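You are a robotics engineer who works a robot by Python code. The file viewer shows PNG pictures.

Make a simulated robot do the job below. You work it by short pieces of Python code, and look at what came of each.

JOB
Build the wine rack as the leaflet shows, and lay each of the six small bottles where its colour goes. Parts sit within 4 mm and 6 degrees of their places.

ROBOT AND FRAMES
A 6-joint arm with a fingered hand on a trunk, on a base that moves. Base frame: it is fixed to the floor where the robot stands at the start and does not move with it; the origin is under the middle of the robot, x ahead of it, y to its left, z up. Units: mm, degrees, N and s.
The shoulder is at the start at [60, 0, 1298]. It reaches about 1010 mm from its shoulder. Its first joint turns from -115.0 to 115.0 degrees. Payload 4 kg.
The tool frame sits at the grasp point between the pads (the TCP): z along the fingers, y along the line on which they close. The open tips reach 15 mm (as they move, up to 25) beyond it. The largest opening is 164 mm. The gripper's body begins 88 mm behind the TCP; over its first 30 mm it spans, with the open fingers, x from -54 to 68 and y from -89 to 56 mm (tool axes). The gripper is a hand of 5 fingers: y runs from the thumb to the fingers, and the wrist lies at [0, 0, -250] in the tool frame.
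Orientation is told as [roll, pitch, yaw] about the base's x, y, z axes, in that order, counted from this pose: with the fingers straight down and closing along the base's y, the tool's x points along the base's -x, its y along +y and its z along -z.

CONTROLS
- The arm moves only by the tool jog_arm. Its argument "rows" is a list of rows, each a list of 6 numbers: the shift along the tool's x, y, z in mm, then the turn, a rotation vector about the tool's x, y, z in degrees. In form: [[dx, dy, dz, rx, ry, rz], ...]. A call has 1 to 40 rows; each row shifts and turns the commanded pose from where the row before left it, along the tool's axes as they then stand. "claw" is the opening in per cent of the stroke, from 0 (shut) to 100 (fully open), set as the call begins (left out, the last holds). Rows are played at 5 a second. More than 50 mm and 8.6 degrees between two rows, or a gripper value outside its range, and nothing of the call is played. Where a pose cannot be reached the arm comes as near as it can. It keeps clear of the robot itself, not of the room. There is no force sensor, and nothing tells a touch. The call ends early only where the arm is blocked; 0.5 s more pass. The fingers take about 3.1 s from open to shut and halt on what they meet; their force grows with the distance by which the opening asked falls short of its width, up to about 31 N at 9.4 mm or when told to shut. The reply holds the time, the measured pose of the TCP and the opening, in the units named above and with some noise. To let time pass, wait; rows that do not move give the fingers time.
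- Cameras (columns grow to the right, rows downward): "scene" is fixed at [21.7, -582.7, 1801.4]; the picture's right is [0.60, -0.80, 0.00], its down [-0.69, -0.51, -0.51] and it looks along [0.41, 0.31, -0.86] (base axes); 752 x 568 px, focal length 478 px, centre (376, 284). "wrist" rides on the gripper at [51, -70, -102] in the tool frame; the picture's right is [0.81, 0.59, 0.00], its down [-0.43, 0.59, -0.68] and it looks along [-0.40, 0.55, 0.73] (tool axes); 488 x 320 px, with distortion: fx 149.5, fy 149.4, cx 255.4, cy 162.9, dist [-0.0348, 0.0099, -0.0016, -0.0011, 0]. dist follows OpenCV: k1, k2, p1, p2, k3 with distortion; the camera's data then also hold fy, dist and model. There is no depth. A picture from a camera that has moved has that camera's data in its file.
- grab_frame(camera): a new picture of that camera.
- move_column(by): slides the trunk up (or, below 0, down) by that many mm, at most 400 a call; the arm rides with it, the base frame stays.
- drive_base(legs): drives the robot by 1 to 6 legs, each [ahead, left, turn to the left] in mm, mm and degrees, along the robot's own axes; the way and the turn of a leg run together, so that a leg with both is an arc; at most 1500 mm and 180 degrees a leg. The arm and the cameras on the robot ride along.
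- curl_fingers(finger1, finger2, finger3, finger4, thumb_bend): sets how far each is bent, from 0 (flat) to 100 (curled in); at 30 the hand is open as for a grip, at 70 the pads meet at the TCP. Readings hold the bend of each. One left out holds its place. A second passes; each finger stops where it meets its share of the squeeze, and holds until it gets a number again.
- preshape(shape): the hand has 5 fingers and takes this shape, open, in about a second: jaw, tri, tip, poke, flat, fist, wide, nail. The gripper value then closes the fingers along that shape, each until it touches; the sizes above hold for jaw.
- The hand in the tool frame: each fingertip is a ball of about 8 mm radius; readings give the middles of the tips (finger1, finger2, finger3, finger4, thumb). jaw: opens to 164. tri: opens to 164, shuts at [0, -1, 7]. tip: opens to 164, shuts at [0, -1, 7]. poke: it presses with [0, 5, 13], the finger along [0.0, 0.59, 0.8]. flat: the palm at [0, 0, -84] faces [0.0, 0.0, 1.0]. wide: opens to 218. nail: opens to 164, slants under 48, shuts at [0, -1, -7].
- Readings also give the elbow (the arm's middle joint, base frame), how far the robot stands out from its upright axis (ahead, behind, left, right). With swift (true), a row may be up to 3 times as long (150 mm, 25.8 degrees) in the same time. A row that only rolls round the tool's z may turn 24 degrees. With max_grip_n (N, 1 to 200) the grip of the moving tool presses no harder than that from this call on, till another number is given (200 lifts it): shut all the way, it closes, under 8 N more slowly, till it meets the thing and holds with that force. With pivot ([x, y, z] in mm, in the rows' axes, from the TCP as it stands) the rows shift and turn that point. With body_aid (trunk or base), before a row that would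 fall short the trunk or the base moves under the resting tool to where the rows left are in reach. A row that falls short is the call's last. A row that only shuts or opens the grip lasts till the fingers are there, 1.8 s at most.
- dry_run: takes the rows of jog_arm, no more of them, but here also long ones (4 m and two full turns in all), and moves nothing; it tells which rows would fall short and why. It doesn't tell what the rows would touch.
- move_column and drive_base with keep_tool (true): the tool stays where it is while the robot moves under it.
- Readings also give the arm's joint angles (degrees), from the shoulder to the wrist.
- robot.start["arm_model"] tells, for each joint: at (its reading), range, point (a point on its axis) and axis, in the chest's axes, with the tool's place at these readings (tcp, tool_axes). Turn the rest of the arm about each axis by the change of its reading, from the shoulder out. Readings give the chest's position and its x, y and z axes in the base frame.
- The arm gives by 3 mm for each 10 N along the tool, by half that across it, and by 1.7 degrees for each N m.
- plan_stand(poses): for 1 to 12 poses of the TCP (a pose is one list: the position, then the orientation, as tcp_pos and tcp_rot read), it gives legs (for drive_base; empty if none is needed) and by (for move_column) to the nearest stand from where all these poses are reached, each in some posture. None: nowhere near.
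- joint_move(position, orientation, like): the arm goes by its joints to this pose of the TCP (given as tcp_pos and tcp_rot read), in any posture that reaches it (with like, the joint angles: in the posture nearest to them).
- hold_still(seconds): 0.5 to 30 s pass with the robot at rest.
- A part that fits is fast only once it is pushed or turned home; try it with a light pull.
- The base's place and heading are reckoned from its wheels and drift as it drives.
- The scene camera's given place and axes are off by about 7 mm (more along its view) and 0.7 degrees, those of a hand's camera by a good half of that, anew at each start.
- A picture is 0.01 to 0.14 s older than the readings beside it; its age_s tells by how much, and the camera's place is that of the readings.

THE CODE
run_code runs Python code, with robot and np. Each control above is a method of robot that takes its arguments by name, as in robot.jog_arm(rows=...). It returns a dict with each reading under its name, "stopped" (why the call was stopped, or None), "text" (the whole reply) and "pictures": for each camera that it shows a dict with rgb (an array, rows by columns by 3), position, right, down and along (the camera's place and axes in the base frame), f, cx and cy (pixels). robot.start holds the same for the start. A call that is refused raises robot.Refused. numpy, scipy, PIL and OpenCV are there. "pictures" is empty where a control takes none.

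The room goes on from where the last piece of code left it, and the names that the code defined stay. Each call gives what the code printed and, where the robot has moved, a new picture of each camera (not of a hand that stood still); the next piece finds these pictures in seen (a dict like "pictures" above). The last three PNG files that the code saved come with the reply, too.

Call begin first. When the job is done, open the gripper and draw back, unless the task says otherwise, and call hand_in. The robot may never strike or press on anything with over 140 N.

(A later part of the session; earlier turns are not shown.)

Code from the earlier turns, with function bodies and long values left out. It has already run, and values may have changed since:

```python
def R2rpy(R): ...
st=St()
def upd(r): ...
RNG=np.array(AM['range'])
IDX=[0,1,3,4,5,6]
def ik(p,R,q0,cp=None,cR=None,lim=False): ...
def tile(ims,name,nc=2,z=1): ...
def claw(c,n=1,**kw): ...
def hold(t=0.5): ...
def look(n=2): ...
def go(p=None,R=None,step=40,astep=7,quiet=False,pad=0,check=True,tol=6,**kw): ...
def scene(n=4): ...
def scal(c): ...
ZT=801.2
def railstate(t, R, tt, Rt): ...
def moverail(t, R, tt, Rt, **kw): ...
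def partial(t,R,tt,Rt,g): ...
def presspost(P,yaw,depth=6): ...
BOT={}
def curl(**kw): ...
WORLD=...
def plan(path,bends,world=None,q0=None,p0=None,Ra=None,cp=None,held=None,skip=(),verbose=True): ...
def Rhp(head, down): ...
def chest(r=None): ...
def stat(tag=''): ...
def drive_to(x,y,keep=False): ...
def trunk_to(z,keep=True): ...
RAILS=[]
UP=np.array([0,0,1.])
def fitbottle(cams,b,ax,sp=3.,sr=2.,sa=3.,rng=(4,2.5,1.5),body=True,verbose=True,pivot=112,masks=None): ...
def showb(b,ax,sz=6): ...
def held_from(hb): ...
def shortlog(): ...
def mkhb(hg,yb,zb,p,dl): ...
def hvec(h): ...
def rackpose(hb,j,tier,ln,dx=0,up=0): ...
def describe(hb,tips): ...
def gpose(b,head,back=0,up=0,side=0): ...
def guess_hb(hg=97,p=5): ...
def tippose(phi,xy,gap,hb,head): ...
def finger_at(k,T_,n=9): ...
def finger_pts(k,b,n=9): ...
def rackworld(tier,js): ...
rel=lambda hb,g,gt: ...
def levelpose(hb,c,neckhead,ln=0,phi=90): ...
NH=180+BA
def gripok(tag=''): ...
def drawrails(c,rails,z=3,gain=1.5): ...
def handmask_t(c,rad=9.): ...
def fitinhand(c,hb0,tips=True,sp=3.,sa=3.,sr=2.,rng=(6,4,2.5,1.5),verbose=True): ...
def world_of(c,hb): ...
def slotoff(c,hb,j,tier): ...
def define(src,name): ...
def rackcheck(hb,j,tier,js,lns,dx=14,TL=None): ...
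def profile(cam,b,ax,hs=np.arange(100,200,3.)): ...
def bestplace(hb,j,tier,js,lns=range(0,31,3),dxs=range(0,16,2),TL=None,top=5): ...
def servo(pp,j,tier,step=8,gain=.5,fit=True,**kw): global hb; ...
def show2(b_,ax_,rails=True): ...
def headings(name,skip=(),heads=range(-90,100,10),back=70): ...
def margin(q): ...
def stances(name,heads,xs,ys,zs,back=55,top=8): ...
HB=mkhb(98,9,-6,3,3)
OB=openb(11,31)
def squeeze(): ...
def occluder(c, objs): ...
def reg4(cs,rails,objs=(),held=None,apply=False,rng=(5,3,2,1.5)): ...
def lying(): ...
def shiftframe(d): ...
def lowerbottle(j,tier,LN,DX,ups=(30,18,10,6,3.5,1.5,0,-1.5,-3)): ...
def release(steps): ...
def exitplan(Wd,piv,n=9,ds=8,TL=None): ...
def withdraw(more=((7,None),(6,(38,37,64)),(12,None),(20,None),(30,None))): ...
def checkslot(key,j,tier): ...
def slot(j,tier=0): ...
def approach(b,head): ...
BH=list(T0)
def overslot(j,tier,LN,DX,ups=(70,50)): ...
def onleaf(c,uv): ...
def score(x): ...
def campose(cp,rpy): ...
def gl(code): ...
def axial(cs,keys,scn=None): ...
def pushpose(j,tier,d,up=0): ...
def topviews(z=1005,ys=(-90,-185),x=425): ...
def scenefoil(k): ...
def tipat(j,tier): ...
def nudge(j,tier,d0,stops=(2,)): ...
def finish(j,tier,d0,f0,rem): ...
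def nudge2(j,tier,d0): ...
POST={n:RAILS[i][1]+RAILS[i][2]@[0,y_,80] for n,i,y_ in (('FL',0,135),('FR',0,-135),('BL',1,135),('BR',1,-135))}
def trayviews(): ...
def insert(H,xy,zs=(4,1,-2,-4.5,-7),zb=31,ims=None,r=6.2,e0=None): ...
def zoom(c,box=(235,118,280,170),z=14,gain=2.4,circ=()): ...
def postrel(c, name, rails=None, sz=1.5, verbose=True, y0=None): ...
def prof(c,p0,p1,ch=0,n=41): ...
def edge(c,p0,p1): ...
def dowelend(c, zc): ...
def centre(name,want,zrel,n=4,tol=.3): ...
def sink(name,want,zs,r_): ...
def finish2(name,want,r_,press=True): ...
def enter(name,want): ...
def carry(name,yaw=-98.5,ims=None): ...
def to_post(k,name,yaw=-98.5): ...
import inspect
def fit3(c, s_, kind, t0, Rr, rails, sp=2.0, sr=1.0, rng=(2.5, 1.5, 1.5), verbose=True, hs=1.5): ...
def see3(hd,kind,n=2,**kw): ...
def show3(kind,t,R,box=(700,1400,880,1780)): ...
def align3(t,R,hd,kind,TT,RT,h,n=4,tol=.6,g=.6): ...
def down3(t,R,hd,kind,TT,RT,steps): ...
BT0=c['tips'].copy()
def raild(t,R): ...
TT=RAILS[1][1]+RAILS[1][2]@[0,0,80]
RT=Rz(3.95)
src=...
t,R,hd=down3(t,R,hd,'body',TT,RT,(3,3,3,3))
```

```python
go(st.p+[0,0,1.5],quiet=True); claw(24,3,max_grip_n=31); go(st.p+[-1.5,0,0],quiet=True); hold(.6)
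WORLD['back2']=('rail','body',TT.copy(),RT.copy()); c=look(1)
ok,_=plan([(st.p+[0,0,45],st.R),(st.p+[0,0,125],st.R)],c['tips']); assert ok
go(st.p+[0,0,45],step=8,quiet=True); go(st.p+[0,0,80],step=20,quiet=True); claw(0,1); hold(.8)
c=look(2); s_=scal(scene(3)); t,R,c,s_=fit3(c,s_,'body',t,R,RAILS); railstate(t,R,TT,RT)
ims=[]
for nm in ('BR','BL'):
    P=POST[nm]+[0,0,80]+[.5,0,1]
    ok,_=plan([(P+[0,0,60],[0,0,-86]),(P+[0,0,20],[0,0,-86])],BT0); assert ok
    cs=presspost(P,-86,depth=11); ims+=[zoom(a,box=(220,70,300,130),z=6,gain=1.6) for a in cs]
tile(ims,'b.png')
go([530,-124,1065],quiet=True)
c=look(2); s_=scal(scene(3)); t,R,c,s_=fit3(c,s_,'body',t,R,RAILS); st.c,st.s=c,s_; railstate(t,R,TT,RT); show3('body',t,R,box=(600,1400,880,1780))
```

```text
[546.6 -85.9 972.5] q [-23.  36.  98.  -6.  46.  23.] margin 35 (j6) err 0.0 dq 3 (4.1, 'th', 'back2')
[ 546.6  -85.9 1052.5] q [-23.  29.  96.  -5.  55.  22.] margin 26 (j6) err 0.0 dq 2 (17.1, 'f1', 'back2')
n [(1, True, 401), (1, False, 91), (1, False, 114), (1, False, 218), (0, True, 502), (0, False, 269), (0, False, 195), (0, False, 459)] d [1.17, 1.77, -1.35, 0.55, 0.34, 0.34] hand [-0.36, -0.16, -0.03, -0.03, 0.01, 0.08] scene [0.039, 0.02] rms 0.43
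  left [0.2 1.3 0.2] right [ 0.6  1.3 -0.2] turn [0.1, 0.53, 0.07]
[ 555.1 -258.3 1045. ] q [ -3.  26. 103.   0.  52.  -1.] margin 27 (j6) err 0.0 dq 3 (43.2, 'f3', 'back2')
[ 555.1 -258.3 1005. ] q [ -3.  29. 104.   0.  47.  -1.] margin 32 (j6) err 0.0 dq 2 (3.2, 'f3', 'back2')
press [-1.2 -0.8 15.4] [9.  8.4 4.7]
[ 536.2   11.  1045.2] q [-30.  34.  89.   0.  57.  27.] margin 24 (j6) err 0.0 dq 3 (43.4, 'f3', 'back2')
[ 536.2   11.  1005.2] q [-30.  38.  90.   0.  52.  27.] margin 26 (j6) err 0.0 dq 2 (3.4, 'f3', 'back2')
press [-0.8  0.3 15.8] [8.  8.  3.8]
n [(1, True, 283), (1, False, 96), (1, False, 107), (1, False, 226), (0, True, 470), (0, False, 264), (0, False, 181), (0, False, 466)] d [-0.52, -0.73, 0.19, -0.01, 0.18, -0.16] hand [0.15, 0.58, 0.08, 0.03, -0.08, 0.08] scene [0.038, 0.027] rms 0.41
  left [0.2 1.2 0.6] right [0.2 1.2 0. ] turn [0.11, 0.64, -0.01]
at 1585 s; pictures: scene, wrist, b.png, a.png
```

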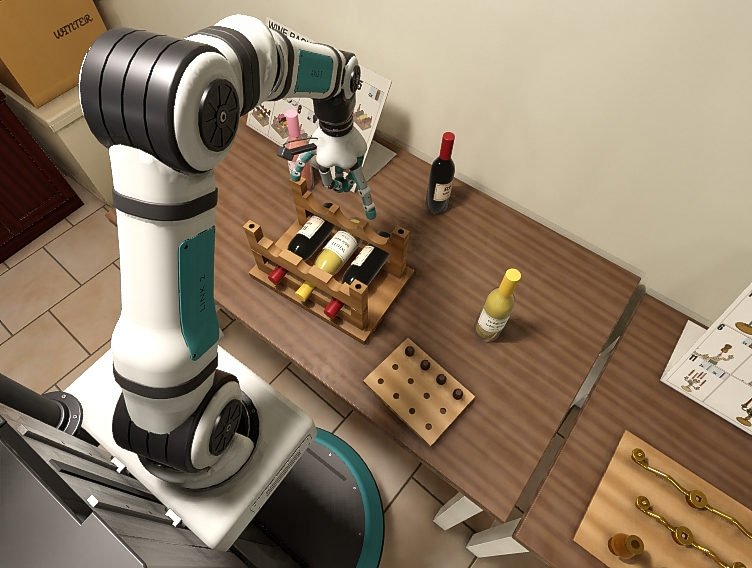

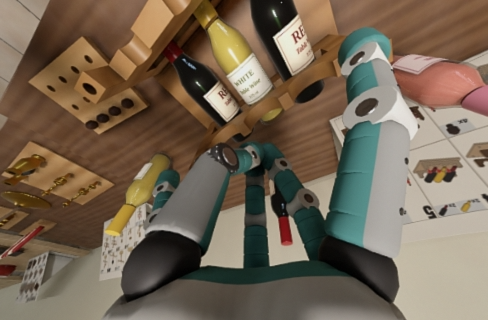

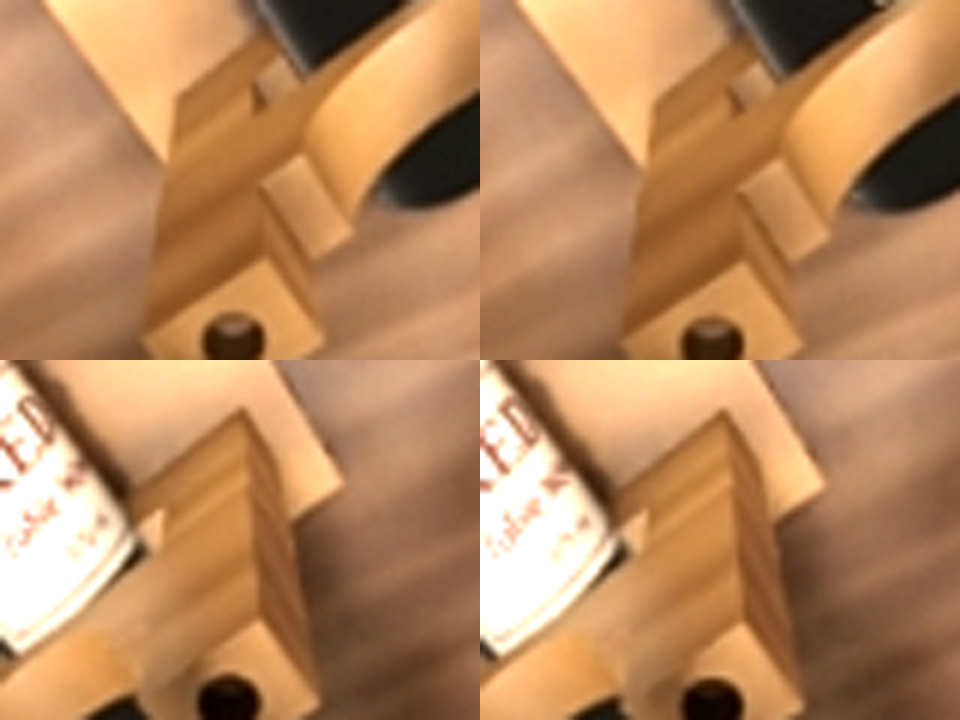

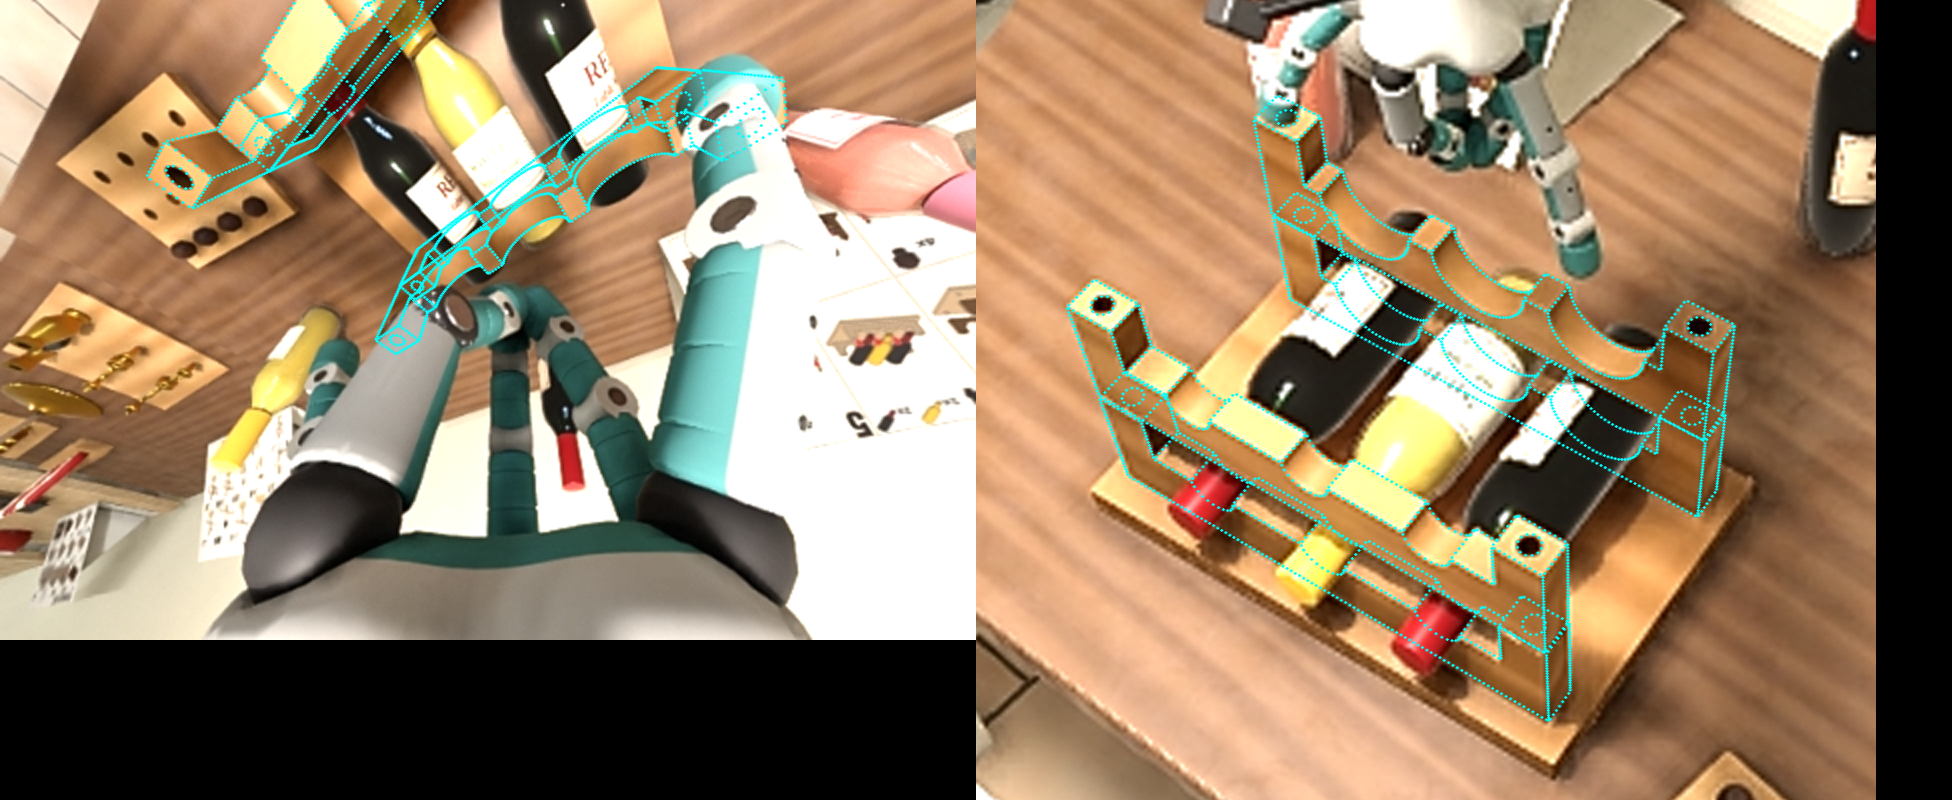

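```python
RAILS.append(('body',t.copy(),R.copy())); print(RAILS[3][1])
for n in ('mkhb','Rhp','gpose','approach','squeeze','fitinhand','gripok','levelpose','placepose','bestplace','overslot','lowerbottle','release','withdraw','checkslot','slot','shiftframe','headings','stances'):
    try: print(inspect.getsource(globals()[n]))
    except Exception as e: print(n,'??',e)
print(OB,NH,HB)
```

```text
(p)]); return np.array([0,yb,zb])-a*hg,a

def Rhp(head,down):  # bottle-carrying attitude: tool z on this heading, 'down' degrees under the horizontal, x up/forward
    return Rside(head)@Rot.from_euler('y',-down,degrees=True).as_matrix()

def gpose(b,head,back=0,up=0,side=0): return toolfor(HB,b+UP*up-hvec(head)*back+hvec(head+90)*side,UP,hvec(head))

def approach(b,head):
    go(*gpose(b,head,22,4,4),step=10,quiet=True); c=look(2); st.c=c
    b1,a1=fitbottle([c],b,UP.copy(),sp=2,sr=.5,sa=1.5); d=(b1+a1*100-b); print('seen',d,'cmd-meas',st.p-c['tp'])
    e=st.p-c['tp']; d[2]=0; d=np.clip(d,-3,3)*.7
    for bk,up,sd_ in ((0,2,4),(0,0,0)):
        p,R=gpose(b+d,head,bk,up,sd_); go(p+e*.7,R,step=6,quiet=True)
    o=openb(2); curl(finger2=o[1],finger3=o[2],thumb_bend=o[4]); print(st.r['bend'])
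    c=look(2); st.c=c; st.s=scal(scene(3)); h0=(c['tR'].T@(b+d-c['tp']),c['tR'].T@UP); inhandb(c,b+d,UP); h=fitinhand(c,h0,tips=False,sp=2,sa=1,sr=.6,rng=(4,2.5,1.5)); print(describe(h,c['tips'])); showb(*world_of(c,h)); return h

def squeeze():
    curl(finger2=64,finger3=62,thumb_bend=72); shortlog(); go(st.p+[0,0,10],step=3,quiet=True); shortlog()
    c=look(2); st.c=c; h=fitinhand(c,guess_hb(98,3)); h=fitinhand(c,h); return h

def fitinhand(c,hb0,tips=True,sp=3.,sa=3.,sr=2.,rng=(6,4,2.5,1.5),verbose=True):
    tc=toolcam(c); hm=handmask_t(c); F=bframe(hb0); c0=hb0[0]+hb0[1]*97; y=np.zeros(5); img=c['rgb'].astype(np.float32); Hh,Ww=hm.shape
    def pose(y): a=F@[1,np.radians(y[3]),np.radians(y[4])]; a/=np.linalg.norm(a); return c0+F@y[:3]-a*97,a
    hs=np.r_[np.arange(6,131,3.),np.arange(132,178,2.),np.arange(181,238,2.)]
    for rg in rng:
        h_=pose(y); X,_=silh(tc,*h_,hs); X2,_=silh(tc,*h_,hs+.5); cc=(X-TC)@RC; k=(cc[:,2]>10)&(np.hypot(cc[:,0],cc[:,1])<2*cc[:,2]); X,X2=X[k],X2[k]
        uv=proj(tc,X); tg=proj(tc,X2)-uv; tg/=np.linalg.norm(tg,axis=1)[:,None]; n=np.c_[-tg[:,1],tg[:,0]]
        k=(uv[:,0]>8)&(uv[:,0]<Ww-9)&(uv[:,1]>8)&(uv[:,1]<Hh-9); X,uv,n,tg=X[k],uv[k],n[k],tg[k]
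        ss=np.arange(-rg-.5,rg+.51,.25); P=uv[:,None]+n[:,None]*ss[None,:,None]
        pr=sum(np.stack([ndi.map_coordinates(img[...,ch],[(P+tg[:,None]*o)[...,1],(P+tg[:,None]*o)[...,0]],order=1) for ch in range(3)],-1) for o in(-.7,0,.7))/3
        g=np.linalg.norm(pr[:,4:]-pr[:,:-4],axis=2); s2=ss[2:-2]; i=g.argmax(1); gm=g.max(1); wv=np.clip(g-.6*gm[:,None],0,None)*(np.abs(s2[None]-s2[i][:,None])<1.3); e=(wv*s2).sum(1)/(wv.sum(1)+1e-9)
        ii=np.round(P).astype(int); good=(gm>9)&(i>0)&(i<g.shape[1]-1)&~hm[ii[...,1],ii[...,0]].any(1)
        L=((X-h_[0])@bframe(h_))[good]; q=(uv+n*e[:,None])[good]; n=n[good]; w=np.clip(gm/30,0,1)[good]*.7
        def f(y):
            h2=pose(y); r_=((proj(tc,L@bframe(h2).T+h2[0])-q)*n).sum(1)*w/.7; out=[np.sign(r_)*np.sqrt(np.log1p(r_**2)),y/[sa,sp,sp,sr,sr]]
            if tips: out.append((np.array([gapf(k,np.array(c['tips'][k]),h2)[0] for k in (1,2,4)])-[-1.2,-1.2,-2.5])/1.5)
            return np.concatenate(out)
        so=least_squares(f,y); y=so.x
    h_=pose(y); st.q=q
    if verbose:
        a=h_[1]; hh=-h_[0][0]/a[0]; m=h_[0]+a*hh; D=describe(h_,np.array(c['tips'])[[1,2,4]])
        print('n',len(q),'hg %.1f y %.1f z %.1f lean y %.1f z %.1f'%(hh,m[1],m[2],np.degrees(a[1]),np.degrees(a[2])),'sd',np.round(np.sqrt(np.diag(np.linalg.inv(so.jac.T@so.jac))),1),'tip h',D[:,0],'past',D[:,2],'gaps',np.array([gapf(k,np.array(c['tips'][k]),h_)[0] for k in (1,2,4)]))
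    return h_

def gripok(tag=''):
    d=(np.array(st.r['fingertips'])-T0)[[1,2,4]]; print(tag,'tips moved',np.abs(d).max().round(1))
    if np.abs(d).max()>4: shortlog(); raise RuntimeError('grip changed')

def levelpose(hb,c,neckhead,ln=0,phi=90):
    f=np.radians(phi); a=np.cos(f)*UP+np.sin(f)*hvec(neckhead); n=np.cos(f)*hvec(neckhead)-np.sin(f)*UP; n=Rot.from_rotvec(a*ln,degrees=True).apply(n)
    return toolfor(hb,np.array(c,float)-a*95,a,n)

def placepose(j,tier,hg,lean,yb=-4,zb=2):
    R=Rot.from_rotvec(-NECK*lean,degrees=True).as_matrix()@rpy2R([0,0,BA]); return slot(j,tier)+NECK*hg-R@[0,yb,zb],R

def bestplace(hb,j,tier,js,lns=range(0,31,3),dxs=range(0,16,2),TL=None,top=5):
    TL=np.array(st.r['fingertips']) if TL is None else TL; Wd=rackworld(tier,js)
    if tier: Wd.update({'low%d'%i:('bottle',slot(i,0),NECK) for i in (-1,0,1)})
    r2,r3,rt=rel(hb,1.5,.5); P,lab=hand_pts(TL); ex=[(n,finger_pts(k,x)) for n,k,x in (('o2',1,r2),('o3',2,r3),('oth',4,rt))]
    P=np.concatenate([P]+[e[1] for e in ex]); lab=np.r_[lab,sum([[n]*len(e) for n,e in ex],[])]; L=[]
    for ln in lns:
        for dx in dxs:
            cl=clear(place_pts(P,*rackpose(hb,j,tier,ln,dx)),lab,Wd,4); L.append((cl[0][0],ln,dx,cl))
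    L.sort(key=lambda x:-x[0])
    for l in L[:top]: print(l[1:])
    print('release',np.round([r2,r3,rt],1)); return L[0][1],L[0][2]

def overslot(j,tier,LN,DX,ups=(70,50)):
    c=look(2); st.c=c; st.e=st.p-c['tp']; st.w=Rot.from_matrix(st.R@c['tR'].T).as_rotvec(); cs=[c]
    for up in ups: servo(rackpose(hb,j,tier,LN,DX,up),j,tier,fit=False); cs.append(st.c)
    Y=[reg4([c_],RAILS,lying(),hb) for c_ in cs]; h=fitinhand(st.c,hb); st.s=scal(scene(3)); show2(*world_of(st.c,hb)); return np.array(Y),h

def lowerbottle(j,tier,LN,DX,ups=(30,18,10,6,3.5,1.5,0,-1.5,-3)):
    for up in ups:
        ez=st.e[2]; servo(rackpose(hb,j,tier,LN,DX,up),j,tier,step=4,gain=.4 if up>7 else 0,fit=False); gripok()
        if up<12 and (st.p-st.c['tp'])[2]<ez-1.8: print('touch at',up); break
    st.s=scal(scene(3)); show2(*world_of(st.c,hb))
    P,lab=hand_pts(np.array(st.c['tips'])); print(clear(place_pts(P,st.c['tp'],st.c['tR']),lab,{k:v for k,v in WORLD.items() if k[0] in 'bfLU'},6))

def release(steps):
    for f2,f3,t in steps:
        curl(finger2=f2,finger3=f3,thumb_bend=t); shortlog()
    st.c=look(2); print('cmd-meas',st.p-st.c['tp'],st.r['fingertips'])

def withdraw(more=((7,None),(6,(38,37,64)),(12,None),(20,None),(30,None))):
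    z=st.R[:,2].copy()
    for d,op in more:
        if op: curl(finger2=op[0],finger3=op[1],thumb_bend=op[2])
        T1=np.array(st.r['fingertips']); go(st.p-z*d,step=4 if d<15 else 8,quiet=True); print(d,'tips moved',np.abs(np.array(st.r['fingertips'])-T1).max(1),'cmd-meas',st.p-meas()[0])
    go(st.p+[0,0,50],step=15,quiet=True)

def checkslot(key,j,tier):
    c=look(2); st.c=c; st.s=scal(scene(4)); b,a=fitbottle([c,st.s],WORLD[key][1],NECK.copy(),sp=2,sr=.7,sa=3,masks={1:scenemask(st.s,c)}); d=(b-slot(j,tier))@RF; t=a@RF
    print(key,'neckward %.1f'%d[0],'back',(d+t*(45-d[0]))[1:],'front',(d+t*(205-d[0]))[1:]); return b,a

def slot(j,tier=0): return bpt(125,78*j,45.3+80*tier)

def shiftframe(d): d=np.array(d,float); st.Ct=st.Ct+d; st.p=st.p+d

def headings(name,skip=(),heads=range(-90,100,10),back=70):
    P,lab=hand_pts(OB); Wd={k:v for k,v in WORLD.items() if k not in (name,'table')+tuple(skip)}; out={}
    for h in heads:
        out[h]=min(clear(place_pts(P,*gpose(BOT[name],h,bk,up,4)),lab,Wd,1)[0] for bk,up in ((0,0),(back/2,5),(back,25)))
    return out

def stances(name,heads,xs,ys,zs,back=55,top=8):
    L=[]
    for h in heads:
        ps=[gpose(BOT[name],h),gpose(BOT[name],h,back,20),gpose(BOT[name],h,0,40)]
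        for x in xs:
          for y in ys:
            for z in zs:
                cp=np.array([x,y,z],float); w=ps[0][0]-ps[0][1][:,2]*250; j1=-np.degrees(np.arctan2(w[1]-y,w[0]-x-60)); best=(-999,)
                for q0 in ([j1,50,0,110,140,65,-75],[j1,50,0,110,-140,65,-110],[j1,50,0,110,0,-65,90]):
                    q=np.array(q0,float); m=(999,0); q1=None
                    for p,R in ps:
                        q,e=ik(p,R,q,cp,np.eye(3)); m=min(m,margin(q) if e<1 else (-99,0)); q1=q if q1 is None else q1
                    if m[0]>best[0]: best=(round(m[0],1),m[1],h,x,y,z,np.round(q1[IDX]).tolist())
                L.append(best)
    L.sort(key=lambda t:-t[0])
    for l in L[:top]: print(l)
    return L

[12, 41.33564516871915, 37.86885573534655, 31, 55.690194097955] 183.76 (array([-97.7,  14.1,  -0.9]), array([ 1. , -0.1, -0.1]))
at 1585 s; pictures: none, as the robot has not moved
```

```python
print(RNG.T, IDX, BOT)
for nm in ('y2','red2','pink'): print(nm,{h:(v[0],v[1],v[2]) for h,v in headings(nm,heads=range(-70,100,10)).items()})
```

```text
[[-112.  -18.    0.    2. -164.  -81. -172.]
 [ 112.  155.    0.  147.  164.   81.  172.]] [0, 1, 3, 4, 5, 6] {'pink': array([646.4, 118.5, 801.2]), 'red1': array([326.2, 244.9, 801.2]), 'red2': array([ 800.5, -213.7,  801.2]), 'y1': array([ 500.2, -403.3,  801.2]), 'y2': array([ 559.8, -503. ,  801.2]), 'red3': array([ 451.3, -644.2,  801.2])}
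y2 {-70: (-28.8, 'wrist', 'L-1'), -60: (-47.7, 'wrist', 'front2'), -50: (-59.9, 'wrist', 'front2'), -40: (-14.5, 'wrist', 'front2'), -30: (18.5, 'palm', 'pegs2'), -20: (15.3, 'palm', 'pegs2'), -10: (14.5, 'palm', 'pegs2'), 0: (14.5, 'palm', 'pegs2'), 10: (15.4, 'palm', 'pegs2'), 20: (16.9, 'palm', 'pegs2'), 30: (24.4, 'palm', 'pegs2'), 40: (37.1, 'palm', 'pegs2'), 50: (50.5, 'f4', 'tray'), 60: (63.7, 'f4', 'tray'), 70: (77.4, 'f4', 'tray'), 80: (87.4, 'f4', 'tray'), 90: (87.1, 'f4', 'tray')}
red2 {-70: (-39.4, 'wrist', 'leaflet'), -60: (-31.9, 'wrist', 'pink'), -50: (4.8, 'wrist', 'pink'), -40: (-37.3, 'wrist', 'back2'), -30: (-44.4, 'wrist', 'back2'), -20: (-61.2, 'wrist', 'back2'), -10: (-53.8, 'wrist', 'back2'), 0: (-61.4, 'wrist', 'back2'), 10: (-64.1, 'wrist', 'back2'), 20: (-45.7, 'wrist', 'back2'), 30: (-3.7, 'wrist', 'back2'), 40: (11.2, 'wrist', 'y2'), 50: (-22.3, 'wrist', 'y2'), 60: (-10.2, 'wrist', 'y2'), 70: (34.4, 'wrist', 'y2'), 80: (50.4, 'f2', 'wall'), 90: (42.8, 'f2', 'wall')}
pink {-70: (-0.1, 'f4', 'leaflet'), -60: (1.8, 'f4', 'leaflet'), -50: (4.9, 'f4', 'leaflet'), -40: (8.9, 'f4', 'leaflet'), -30: (13.9, 'f4', 'leaflet'), -20: (19.9, 'f4', 'leaflet'), -10: (26.7, 'f4', 'leaflet'), 0: (30.6, 'f2', 'back2'), 10: (8.6, 'wrist', 'front2'), 20: (-39.5, 'wrist', 'front2'), 30: (-57.4, 'wrist', 'front2'), 40: (-54.2, 'wrist', 'front2'), 50: (-52.2, 'wrist', 'back2'), 60: (-53.5, 'wrist', 'back2'), 70: (-62.1, 'wrist', 'back2'), 80: (-42.3, 'wrist', 'L0'), 90: (-12.2, 'wrist', 'L0')}
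at 1585 s; pictures: none, as the robot has not moved
```

```python
print({k:v for k,v in st.r.items() if 'stand' in k or 'ahead' in k or 'out' in k or 'base' in k}); print(list(st.r.keys()))
name='y2'; b=BOT[name]
L=stances(name,(0,5,10,15,20),(-200,-150),(-243,-300,-360),(1020,),top=12)
HBN=mkhb(98.7,20.6,-9.8,2.5,.4); print(np.round(np.array(BH),1).tolist())
for j,js in ((-1,()),(0,(-1,)),(1,(-1,0))): print(j); bestplace(HBN,j,1,js,TL=np.array(BH),top=3)
```

```text
{'stands out': [621.0, 329.0, 309.0, 309.0]}
['stopped', 'text', 'time_s', 'tcp_pos', 'tcp_rot', 'grip_width', 'shape', 'bend', 'fingertips', 'joint angles', 'elbow', 'trunk travel left (down, up)', 'robot x, y, heading', 'stands out', 'chest position', 'chest axes', 'pictures']
(np.float64(17.1), 6, 0, -200, -243, 1020, [29.0, 46.0, 103.0, 146.0, 60.0, -70.0])
(np.float64(16.2), 6, 0, -200, -300, 1020, [23.0, 43.0, 109.0, -27.0, -61.0, 105.0])
(np.float64(15.9), 6, 5, -200, -243, 1020, [31.0, 47.0, 101.0, 138.0, 62.0, -66.0])
(np.float64(15.4), 6, 0, -200, -360, 1020, [17.0, 41.0, 113.0, -19.0, -62.0, 101.0])
(np.float64(15.4), 6, 5, -200, -300, 1020, [25.0, 44.0, 107.0, 145.0, 62.0, -71.0])
(np.float64(14.9), 6, 5, -200, -360, 1020, [19.0, 42.0, 111.0, -27.0, -63.0, 105.0])
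(np.float64(14.3), 6, 10, -200, -243, 1020, [33.0, 48.0, 98.0, -49.0, -63.0, 118.0])
(np.float64(14.2), 6, 10, -200, -300, 1020, [27.0, 45.0, 104.0, -43.0, -64.0, 113.0])
(np.float64(14.1), 6, 10, -200, -360, 1020, [21.0, 43.0, 109.0, 145.0, 64.0, -71.0])
(np.float64(13.0), 6, 15, -200, -360, 1020, [23.0, 44.0, 107.0, -43.0, -65.0, 112.0])
(np.float64(12.9), 6, 0, -150, -243, 1020, [32.0, 42.0, 112.0, 144.0, 65.0, -72.0])
(np.float64(12.7), 6, 15, -200, -300, 1020, [29.0, 46.0, 102.0, -50.0, -65.0, 117.0])
[[71.4, -23.6, 7.5], [25.3, 52.3, 11.8], [-32.0, 53.3, 10.7], [-112.2, -35.4, -10.4], [0.2, -9.2, 7.1]]
-1
(18, 12, [(1.9, 'o3', 'back2'), (2.0, 'f1', 'front2'), (9.8, 'f4', 'back2'), (11.7, 'f3', 'back2')])
(21, 12, [(1.9, 'o3', 'back2'), (2.7, 'f1', 'front2'), (11.0, 'f4', 'back2'), (11.2, 'f3', 'back2')])
(24, 12, [(1.9, 'o3', 'back2'), (2.8, 'f1', 'front2'), (10.9, 'f3', 'back2'), (12.6, 'f4', 'back2')])
release [39.1 37.8 67.5]
0
(30, 14, [(2.4, 'f1', 'front2'), (3.2, 'oth', 'nb-1'), (3.7, 'o3', 'back2'), (6.5, 'th', 'nb-1')])
(24, 12, [(1.7, 'o3', 'back2'), (2.7, 'f4', 'nb-1'), (2.8, 'f1', 'front2'), (3.0, 'oth', 'nb-1')])
(27, 12, [(1.7, 'o3', 'back2'), (3.2, 'f1', 'front2'), (3.2, 'oth', 'nb-1'), (5.6, 'f4', 'nb-1')])
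release [39.1 37.8 67.5]
1
(30, 14, [(1.6, 'o3', 'back2'), (2.4, 'f1', 'front2'), (3.2, 'oth', 'nb0'), (6.5, 'th', 'nb0')])
(27, 14, [(1.3, 'f1', 'front2'), (1.6, 'o3', 'back2'), (3.1, 'oth', 'nb0'), (5.6, 'f4', 'nb0')])
(24, 14, [(0.8, 'f1', 'front2'), (1.6, 'o3', 'back2'), (2.7, 'f4', 'nb0'), (2.9, 'oth', 'nb0')])
release [39.1 37.8 67.5]
at 1585 s; pictures: none, as the robot has not moved
```

```python
go([560,-160,1090],[0,0,-50],quiet=True); upd(robot.preshape(shape='jaw')); claw(3,2,max_grip_n=200); hold(1.5)
drive_to(-200,-243)
cs=topviews(z=1085,ys=(-90,-185),x=440); reg4(cs,RAILS,lying(),rng=(7,5,3,2,1.5),apply=True)
cs=[look(2)]; reg4(cs,RAILS,lying(),rng=(3,2,1.5)); stat()
head=2; pA=gpose(b,head,60,22,4); print(pA[0],R2rpy(pA[1]))
for way in ([([430,-400,1110],[0,0,-60]),(pA[0]-hvec(head)*30+[0,0,150],Rhp(head+20,45))],[([430,-400,1110],[0,0,-120]),(pA[0]-hvec(head)*30+[0,0,150],Rhp(head+20,45))]):
    ok,q=plan(way,OB); cp=chest()[0].copy(); cp[2]=1020; q,e=ik(*way[-1],q,cp,np.eye(3)); print(q)
    ok2,q=plan([(pA[0]-hvec(head)*10+[0,0,90],Rhp(head+8,20)),(pA[0]+[0,0,50],pA[1]),pA,gpose(b,head,22,4,4),gpose(b,head),gpose(b,head,0,30)],OB,q0=q,p0=way[-1][0],Ra=way[-1][1],cp=cp); print(ok,ok2)
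```

```text
base (array([-196.1, -242. ]), np.float64(0.3933257236509895)) tool [ 397.1 -111.9 1089.9] [  0.   -0.2 -50.1]
drift [-1.71, 0.87, 0.27, -0.04] sd [0.03, 0.06, 0.11, 0.02] n [204, 156, 478, 110, 233, 130, 496, 151] rms 0.51
drift [0.29, 0.37, 0.14, 0.02] sd [0.05, 0.08, 0.15, 0.02] n [239, 134, 492, 147] rms 0.43
 t 1598.8 pos [ 435.7 -183.  1083.2] rot [ -0.1  -0.2 -50.1] err [-2.5  1.1 -2.1] [-0.2 -0.1 -0.1] grip 6.8 q [-5.5, 29.0, 0.0, 91.2, -0.1, 59.6, -34.0] 
[ 505.4 -491.9  921.4] [-45.   85.8 137. ]
[ 430. -400. 1110.] q [ 16.  29.  87.   0.  64. -46.] margin 17 (j6) err 0.0 dq 3 (91.3, 'th', 'front2')
[ 475.4 -493.  1071.4] q [ 36.  33. 100.  66.  41. -17.] margin 17 (j6) err 0.0 dq 5 (51.7, 'f3', 'y2')
[35.6 19.1  0.  89.6 47.5 54.2  9.4]
[ 495.4 -492.3 1011.4] q [ 36.  21. 110. 104.  45. -39.] margin 32 (j6) err 0.0 dq 13 (31.5, 'f2', 'y2')
[ 505.4 -491.9  971.4] q [ 34.  31. 116. 138.  61. -66.] margin 20 (j6) err 0.0 dq 10 (29.2, 'f3', 'y2')
[ 505.4 -491.9  921.4] q [ 34.  38. 115. 140.  65. -70.] margin 16 (j6) err 0.0 dq 2 (26.4, 'f4', 'pegs2')
[ 543.4 -490.6  903.4] q [ 31.  43. 108. 142.  63. -70.] margin 17 (j6) err 0.0 dq 3 (6.9, 'f2', 'y2')
[ 565.5 -493.8  899.4] q [ 30.  46. 103. 143.  61. -69.] margin 19 (j6) err 0.0 dq 2 (2.0, 'f4', 'y2')
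[ 565.5 -493.8  929.4] q [ 30.  42. 105. 142.  59. -67.] margin 21 (j6) err 0.0 dq 2 (2.0, 'f4', 'y2')
True True
[ 430. -400. 1110.] q [16. 29. 87.  0. 64. 14.] margin 17 (j6) err 0.0 dq 4 (91.5, 'th', 'front2')
[ 475.4 -493.  1071.4] q [ 36.  33. 100.  66.  41. -17.] margin 21 (j6) err 0.0 dq 9 (52.8, 'f2', 'y2')
[35.6 19.1  0.  89.6 47.5 54.2  9.4]
[ 495.4 -492.3 1011.4] q [ 36.  21. 110. 104.  45. -39.] margin 32 (j6) err 0.0 dq 13 (31.5, 'f2', 'y2')
[ 505.4 -491.9  971.4] q [ 34.  31. 116. 138.  61. -66.] margin 20 (j6) err 0.0 dq 10 (29.2, 'f3', 'y2')
[ 505.4 -491.9  921.4] q [ 34.  38. 115. 140.  65. -70.] margin 16 (j6) err 0.0 dq 2 (26.4, 'f4', 'pegs2')
[ 543.4 -490.6  903.4] q [ 31.  43. 108. 142.  63. -70.] margin 17 (j6) err 0.0 dq 3 (6.9, 'f2', 'y2')
[ 565.5 -493.8  899.4] q [ 30.  46. 103. 143.  61. -69.] margin 19 (j6) err 0.0 dq 2 (2.0, 'f4', 'y2')
[ 565.5 -493.8  929.4] q [ 30.  42. 105. 142.  59. -67.] margin 21 (j6) err 0.0 dq 2 (2.0, 'f4', 'y2')
True True
at 1599 s; pictures: scene, wrist
```

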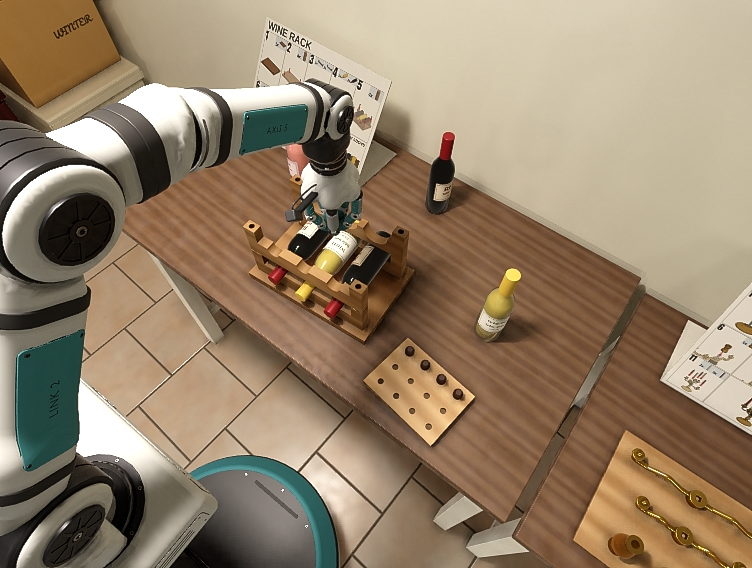

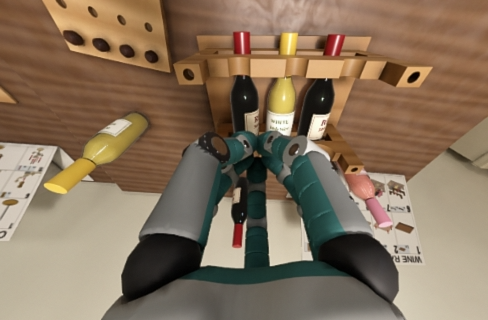

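```python
way1=[([430,-400,1110],[0,0,-120]),(pA[0]-hvec(head)*30+[0,0,150],Rhp(head+20,45))]
go(*way1[0],quiet=True); curl(finger1=OB[0],finger2=OB[1],finger3=OB[2],finger4=OB[3],thumb_bend=OB[4]); hold(1)
go(*way1[1],astep=6,step=25,quiet=True)
trunk_to(1020)
go(pA[0]-hvec(head)*10+[0,0,90],Rhp(head+8,20),astep=4,step=20,quiet=True); go(pA[0]+[0,0,50],pA[1],astep=4,step=20); ca=look(2)
go(*pA,step=12); print(st.r['bend'],st.r['fingertips'])
cb=look(2); st.c=cb; st.s=scal(scene(3))
b3,ax3=fitbottle([ca,cb],b,UP.copy(),sp=5,sr=.5,sa=2,rng=(8,6,4,2.5,1.5)); print(b3,ax3*100)
showb(b3,ax3)
```

```text
chest [-196.1 -242.3 1021.8] tool moved [-0.1 -1.2 -2.3]
 t 1613.7 pos [ 506.5 -491.4  972.5] rot [-44.5  85.7 138. ] err [1.1 0.5 1.1] [0.  0.1 0.5] grip 92.0 q [33.8, 31.3, 0.0, 115.5, 137.9, 60.8, -65.4] 
 t 1615.7 pos [ 505.8 -491.5  921.1] rot [-44.9  85.6 137.4] err [ 0.4  0.4 -0.3] [0.1 0.1 0.3] grip 92.0 q [33.7, 38.0, 0.0, 114.2, 139.8, 65.0, -69.4] 
[12.0, 41.0, 37.0, 31.0, 55.0] [[107.0, -35.6, -6.3], [40.0, 54.4, 7.5], [-43.9, 60.4, 6.5], [-82.4, -27.6, 6.0], [0.0, -39.1, 6.6]]
n [86, 71] moved [ 5.  -0.4 -2.4] tilt [ 0.  -0.1 -0. ] sd [1.02, 0.17, 0.14, 0.41, 0.11]
[ 564.8 -503.2  798.8] [  0.   -0.2 100. ]
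at 1616 s; pictures: scene, wrist, a.png
```

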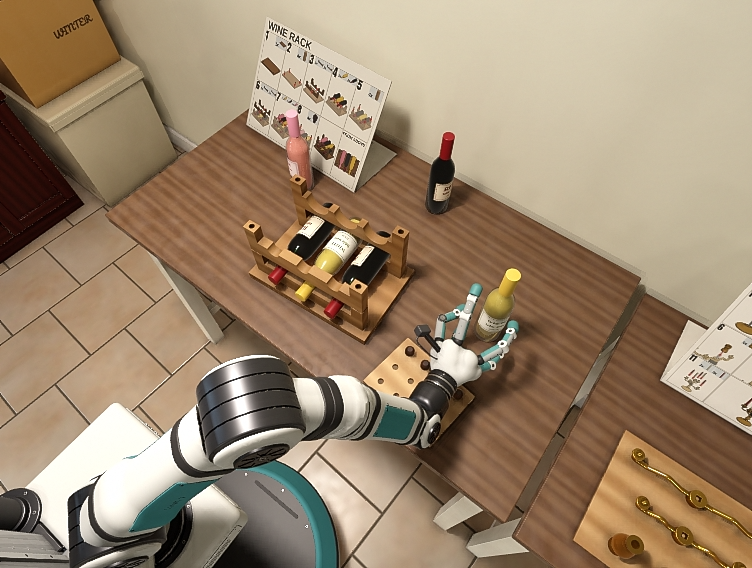

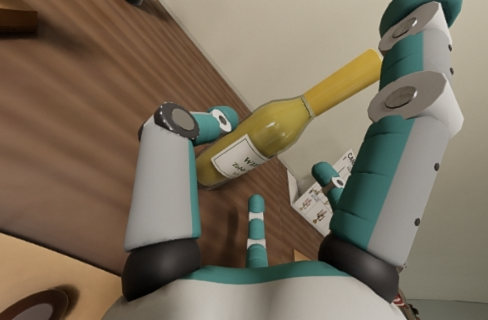

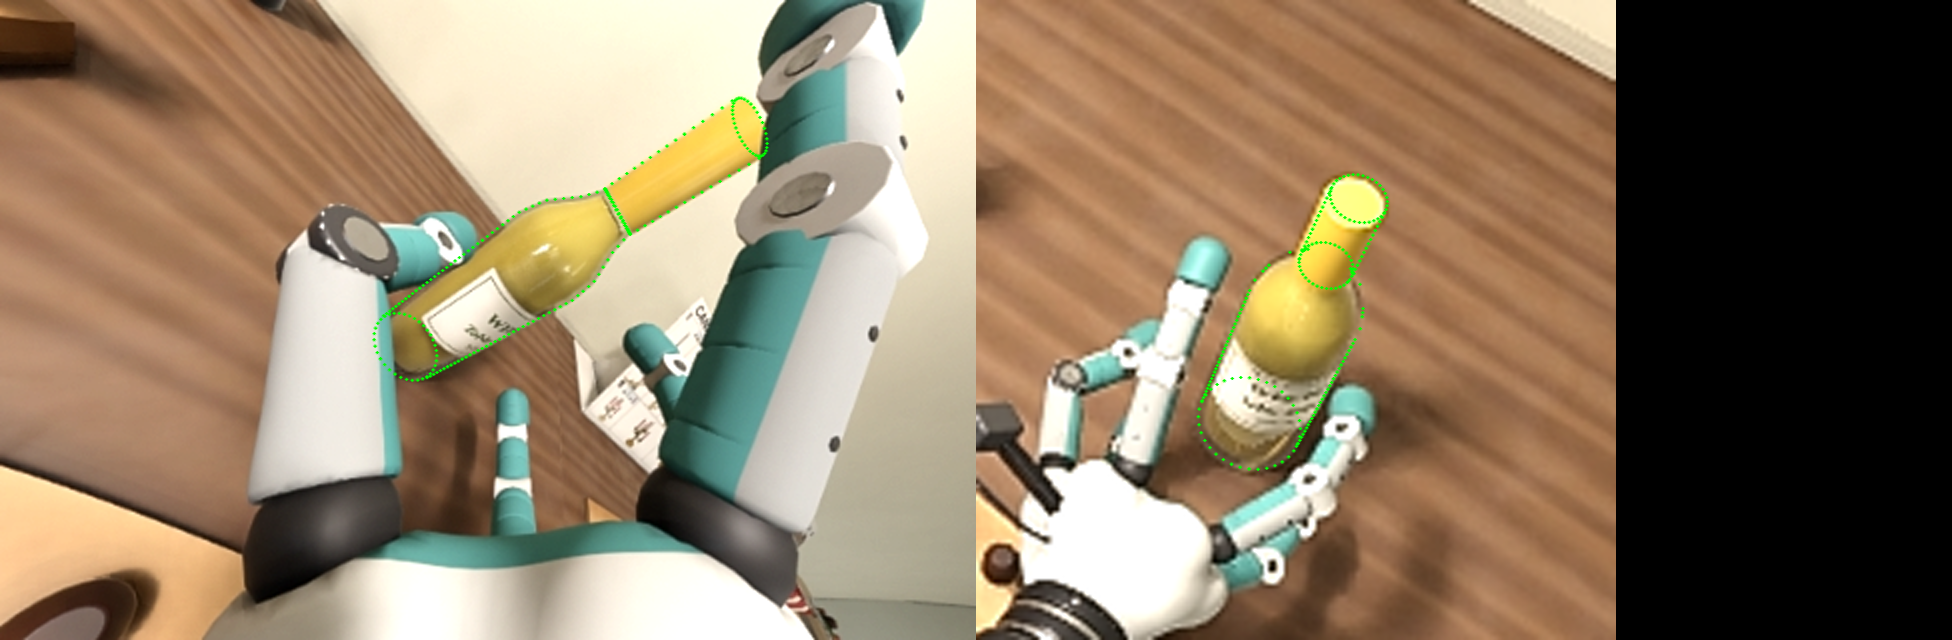

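```python
b=np.array([563.3,-503.2,ZT]); BOT[name]=b; WORLD[name]=('bottle',b,UP.copy())
hb=approach(b,head)
```

```text
n [73] moved [ 2.8 -3.7 -0.2] tilt [-0.1  0.9 -0. ] sd [0.72, 0.17, 0.34, 0.32, 0.12]
seen [ 2.8 -3.9 99.8] cmd-meas [ 0.5 -1.2 -0.1]
[12.0, 47.0, 44.0, 31.0, 61.0]
  in hand: grip height 98.7, y 8.8, z -6.5, lean y -3.2 z -3.2
n 88 hg 99.4 y 7.9 z -7.5 lean y -3.1 z -3.1 sd [0.4 0.5 0.5 0.3 0.4] tip h [130.5  60.6 100.4] past [16.5 12.  14. ] gaps [3.9 4.1 1.5]
[[208.4 -37.6   7. ]
 [130.5  38.8  16.5]
 [ 60.6  40.2  12. ]
 [ 18.5 -40.    9.1]
 [100.4 -36.2  14. ]]
at 1622 s; pictures: scene, wrist, a.png
```

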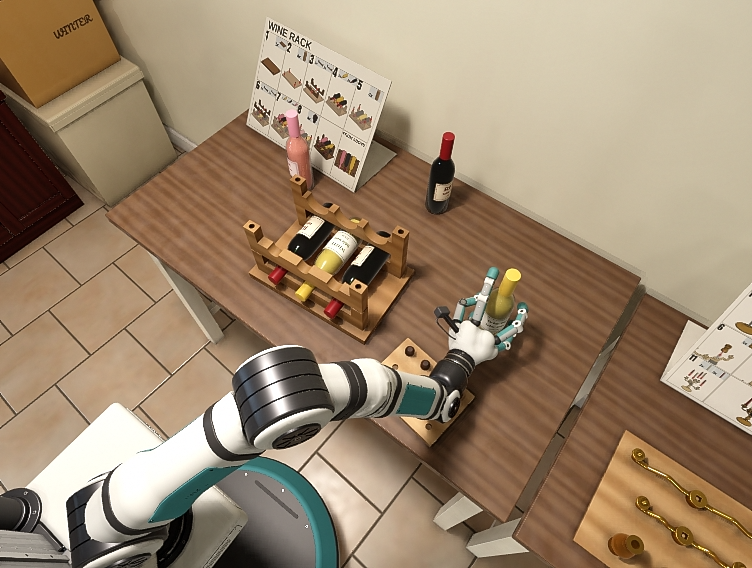

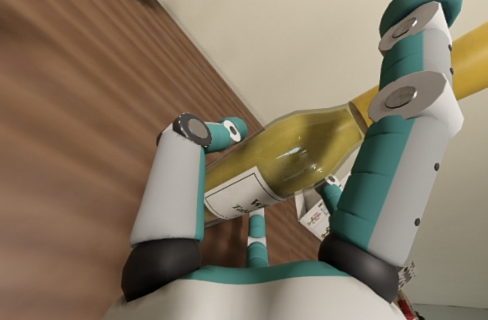

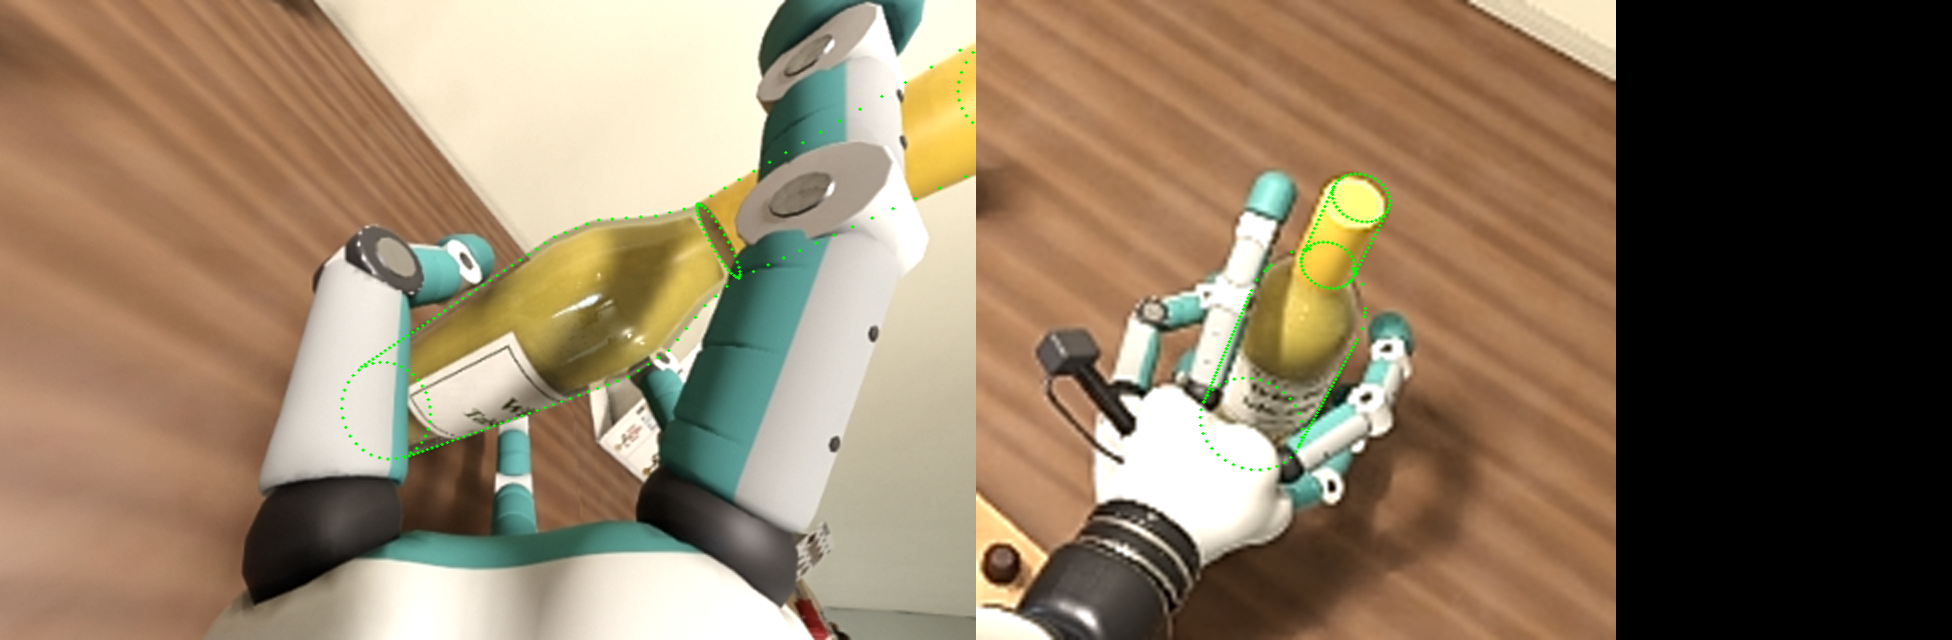

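```python
go(st.p+st.R@[0,-1.0,-.3],quiet=True)
hb=squeeze(); WORLD.pop(name)
D=describe(hb,st.c['tips'])[[1,2,4]]; assert D[:,2].min()>11
go(st.p+[0,0,22],step=6,quiet=True); curl(finger1=42,finger4=3); hold(1); shortlog(); print(st.r['fingertips'])
c=look(2); st.c=c; st.s=scal(scene(3)); hb=fitinhand(c,hb); T0=np.array(st.r['fingertips']); BH=list(T0); showb(*world_of(c,hb))
cen=(lambda w:w[0]+w[1]*95)(world_of(c,hb)); print(cen)
way1=[levelpose(hb,cen+[0,0,60],head+4,0,5),levelpose(hb,(555,-470,1040),head+20,0,42)]
ok,q=plan(way1,BH,held=held_from(hb))
cp=chest()[0].copy(); cp[2]=1280; q,e=ik(*way1[-1],q,cp,np.eye(3)); print(q,e)
way2=[levelpose(hb,(520,-440,1075),40,0,82),levelpose(hb,(500,-340,1080),100,0,84),levelpose(hb,(490,-260,1080),150,0,86),levelpose(hb,(490,-210,1075),NH,10,87),rackpose(hb,-1,1,15,12,90),rackpose(hb,-1,1,15,12,40)]
ok2,q=plan(way2,BH,held=held_from(hb),q0=q,p0=way1[-1][0],Ra=way1[-1][1],cp=cp); print(ok,ok2)
bestplace(hb,-1,1,())
```

```text
t 1623.5 bend [12.0, 46.0, 45.0, 31.0, 70.0] f2 [27.3 46.8 11.4] f3 [-30.5  49.4  11.3] th [  0.5 -13.6   8.8]
  t 1624.7 bend [12.0, 46.0, 43.0, 31.0, 68.0] f2 [25.7 49.6 11.8] f3 [-31.5  52.4  11.4] th [  0.1 -10.8   6.1]
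n 63 hg 101.3 y 19.2 z -10.7 lean y -0.3 z -2.9 sd [0.5 0.6 0.5 0.6 0.6] tip h [125.7  68.6 100.7] past [23.8 20.4 16.8] gaps [-5.2 -4.  -2.9]
n 63 hg 101.7 y 18.7 z -11.0 lean y -0.1 z -2.8 sd [0.5 0.6 0.5 0.6 0.6] tip h [126.2  69.1 101. ] past [24.  20.8 17.1] gaps [-5.1 -3.4 -3.1]
  t 1628.6 bend [37.0, 46.0, 43.0, 10.0, 70.0] f2 [25.7 49.6 11.8] f3 [-32.6  52.7  11.3] th [ 0.2 -9.2  8.3]
[[71.1, -23.8, 7.8], [25.7, 49.6, 11.8], [-32.6, 52.7, 11.3], [-109.1, -35.4, -8.4], [0.2, -9.2, 8.3]]
n 70 hg 102.5 y 18.9 z -10.6 lean y 0.4 z -3.2 sd [0.6 0.6 0.5 0.4 0.4] tip h [127.1  68.9 101.5] past [23.8 20.  18.9] gaps [-5.7 -3.  -3.7]
[ 561.3 -513.4  923.7]
[ 570.3 -493.5  989.6] q [ 31.  34. 103. 129.  50. -58.] margin 25 (j6) err 0.0 dq 5 (34.4, 'f4', 'table')
[ 559.4 -447.9 1038. ] q [27. 28. 81. 46. 48. 15.] margin 33 (j6) err 0.0 dq 14 (82.2, 'f4', 'table')
[ 26.9  48.7   0.   88.1  74.5  33.5 -21.1] 1.5674519760176245e-13
[ 514.2 -420.3 1065.5] q [17. 49. 71.  5. 57. 30.] margin 24 (j6) err 0.0 dq 12 (106.1, 'f1', 'back2')
[ 480.1 -335.5 1070.2] q [ 10.  43.  81.   3.  57. -22.] margin 24 (j6) err 0.0 dq 5 (74.4, 'f2', 'back2')
[ 474.1 -272.6 1069.9] q [  3.  41.  84.   0.  55. -63.] margin 24 (j6) err 0.0 dq 5 (64.2, 'held', 'back2')
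[ 484.2 -230.8 1068.2] q [ -5.  42.  83. -12.  55. -82.] margin 25 (j6) err 0.0 dq 3 (61.7, 'held', 'back2')
[ 483.1 -226.9 1032.5] q [ -8.  44.  87. -20.  49. -74.] margin 29 (j6) err 0.0 dq 5 (36.3, 'f1', 'front2')
[ 483.1 -226.9  982.5] q [ -8.  49.  86. -22.  45. -71.] margin 33 (j6) err 0.0 dq 2 (0.1, 'f1', 'front2')
True True
(24, 8, [(4.1, 'f1', 'front2'), (4.2, 'o3', 'back2'), (11.2, 'f3', 'back2'), (11.4, 'f4', 'back2')])
(27, 8, [(4.1, 'f1', 'front2'), (4.2, 'o3', 'back2'), (10.8, 'f2', 'low-1'), (10.8, 'f3', 'back2')])
(30, 8, [(4.1, 'f1', 'front2'), (4.2, 'o3', 'back2'), (9.5, 'f2', 'low-1'), (10.5, 'f3', 'back2')])
(21, 8, [(3.6, 'f1', 'front2'), (4.2, 'o3', 'back2'), (9.9, 'f4', 'back2'), (11.4, 'f3', 'back2')])
(18, 8, [(2.9, 'f1', 'front2'), (4.2, 'o3', 'back2'), (8.6, 'f4', 'back2'), (11.8, 'f3', 'back2')])
release [40.7 39.5 66.8]
at 1629 s; pictures: scene, wrist, a.png
```

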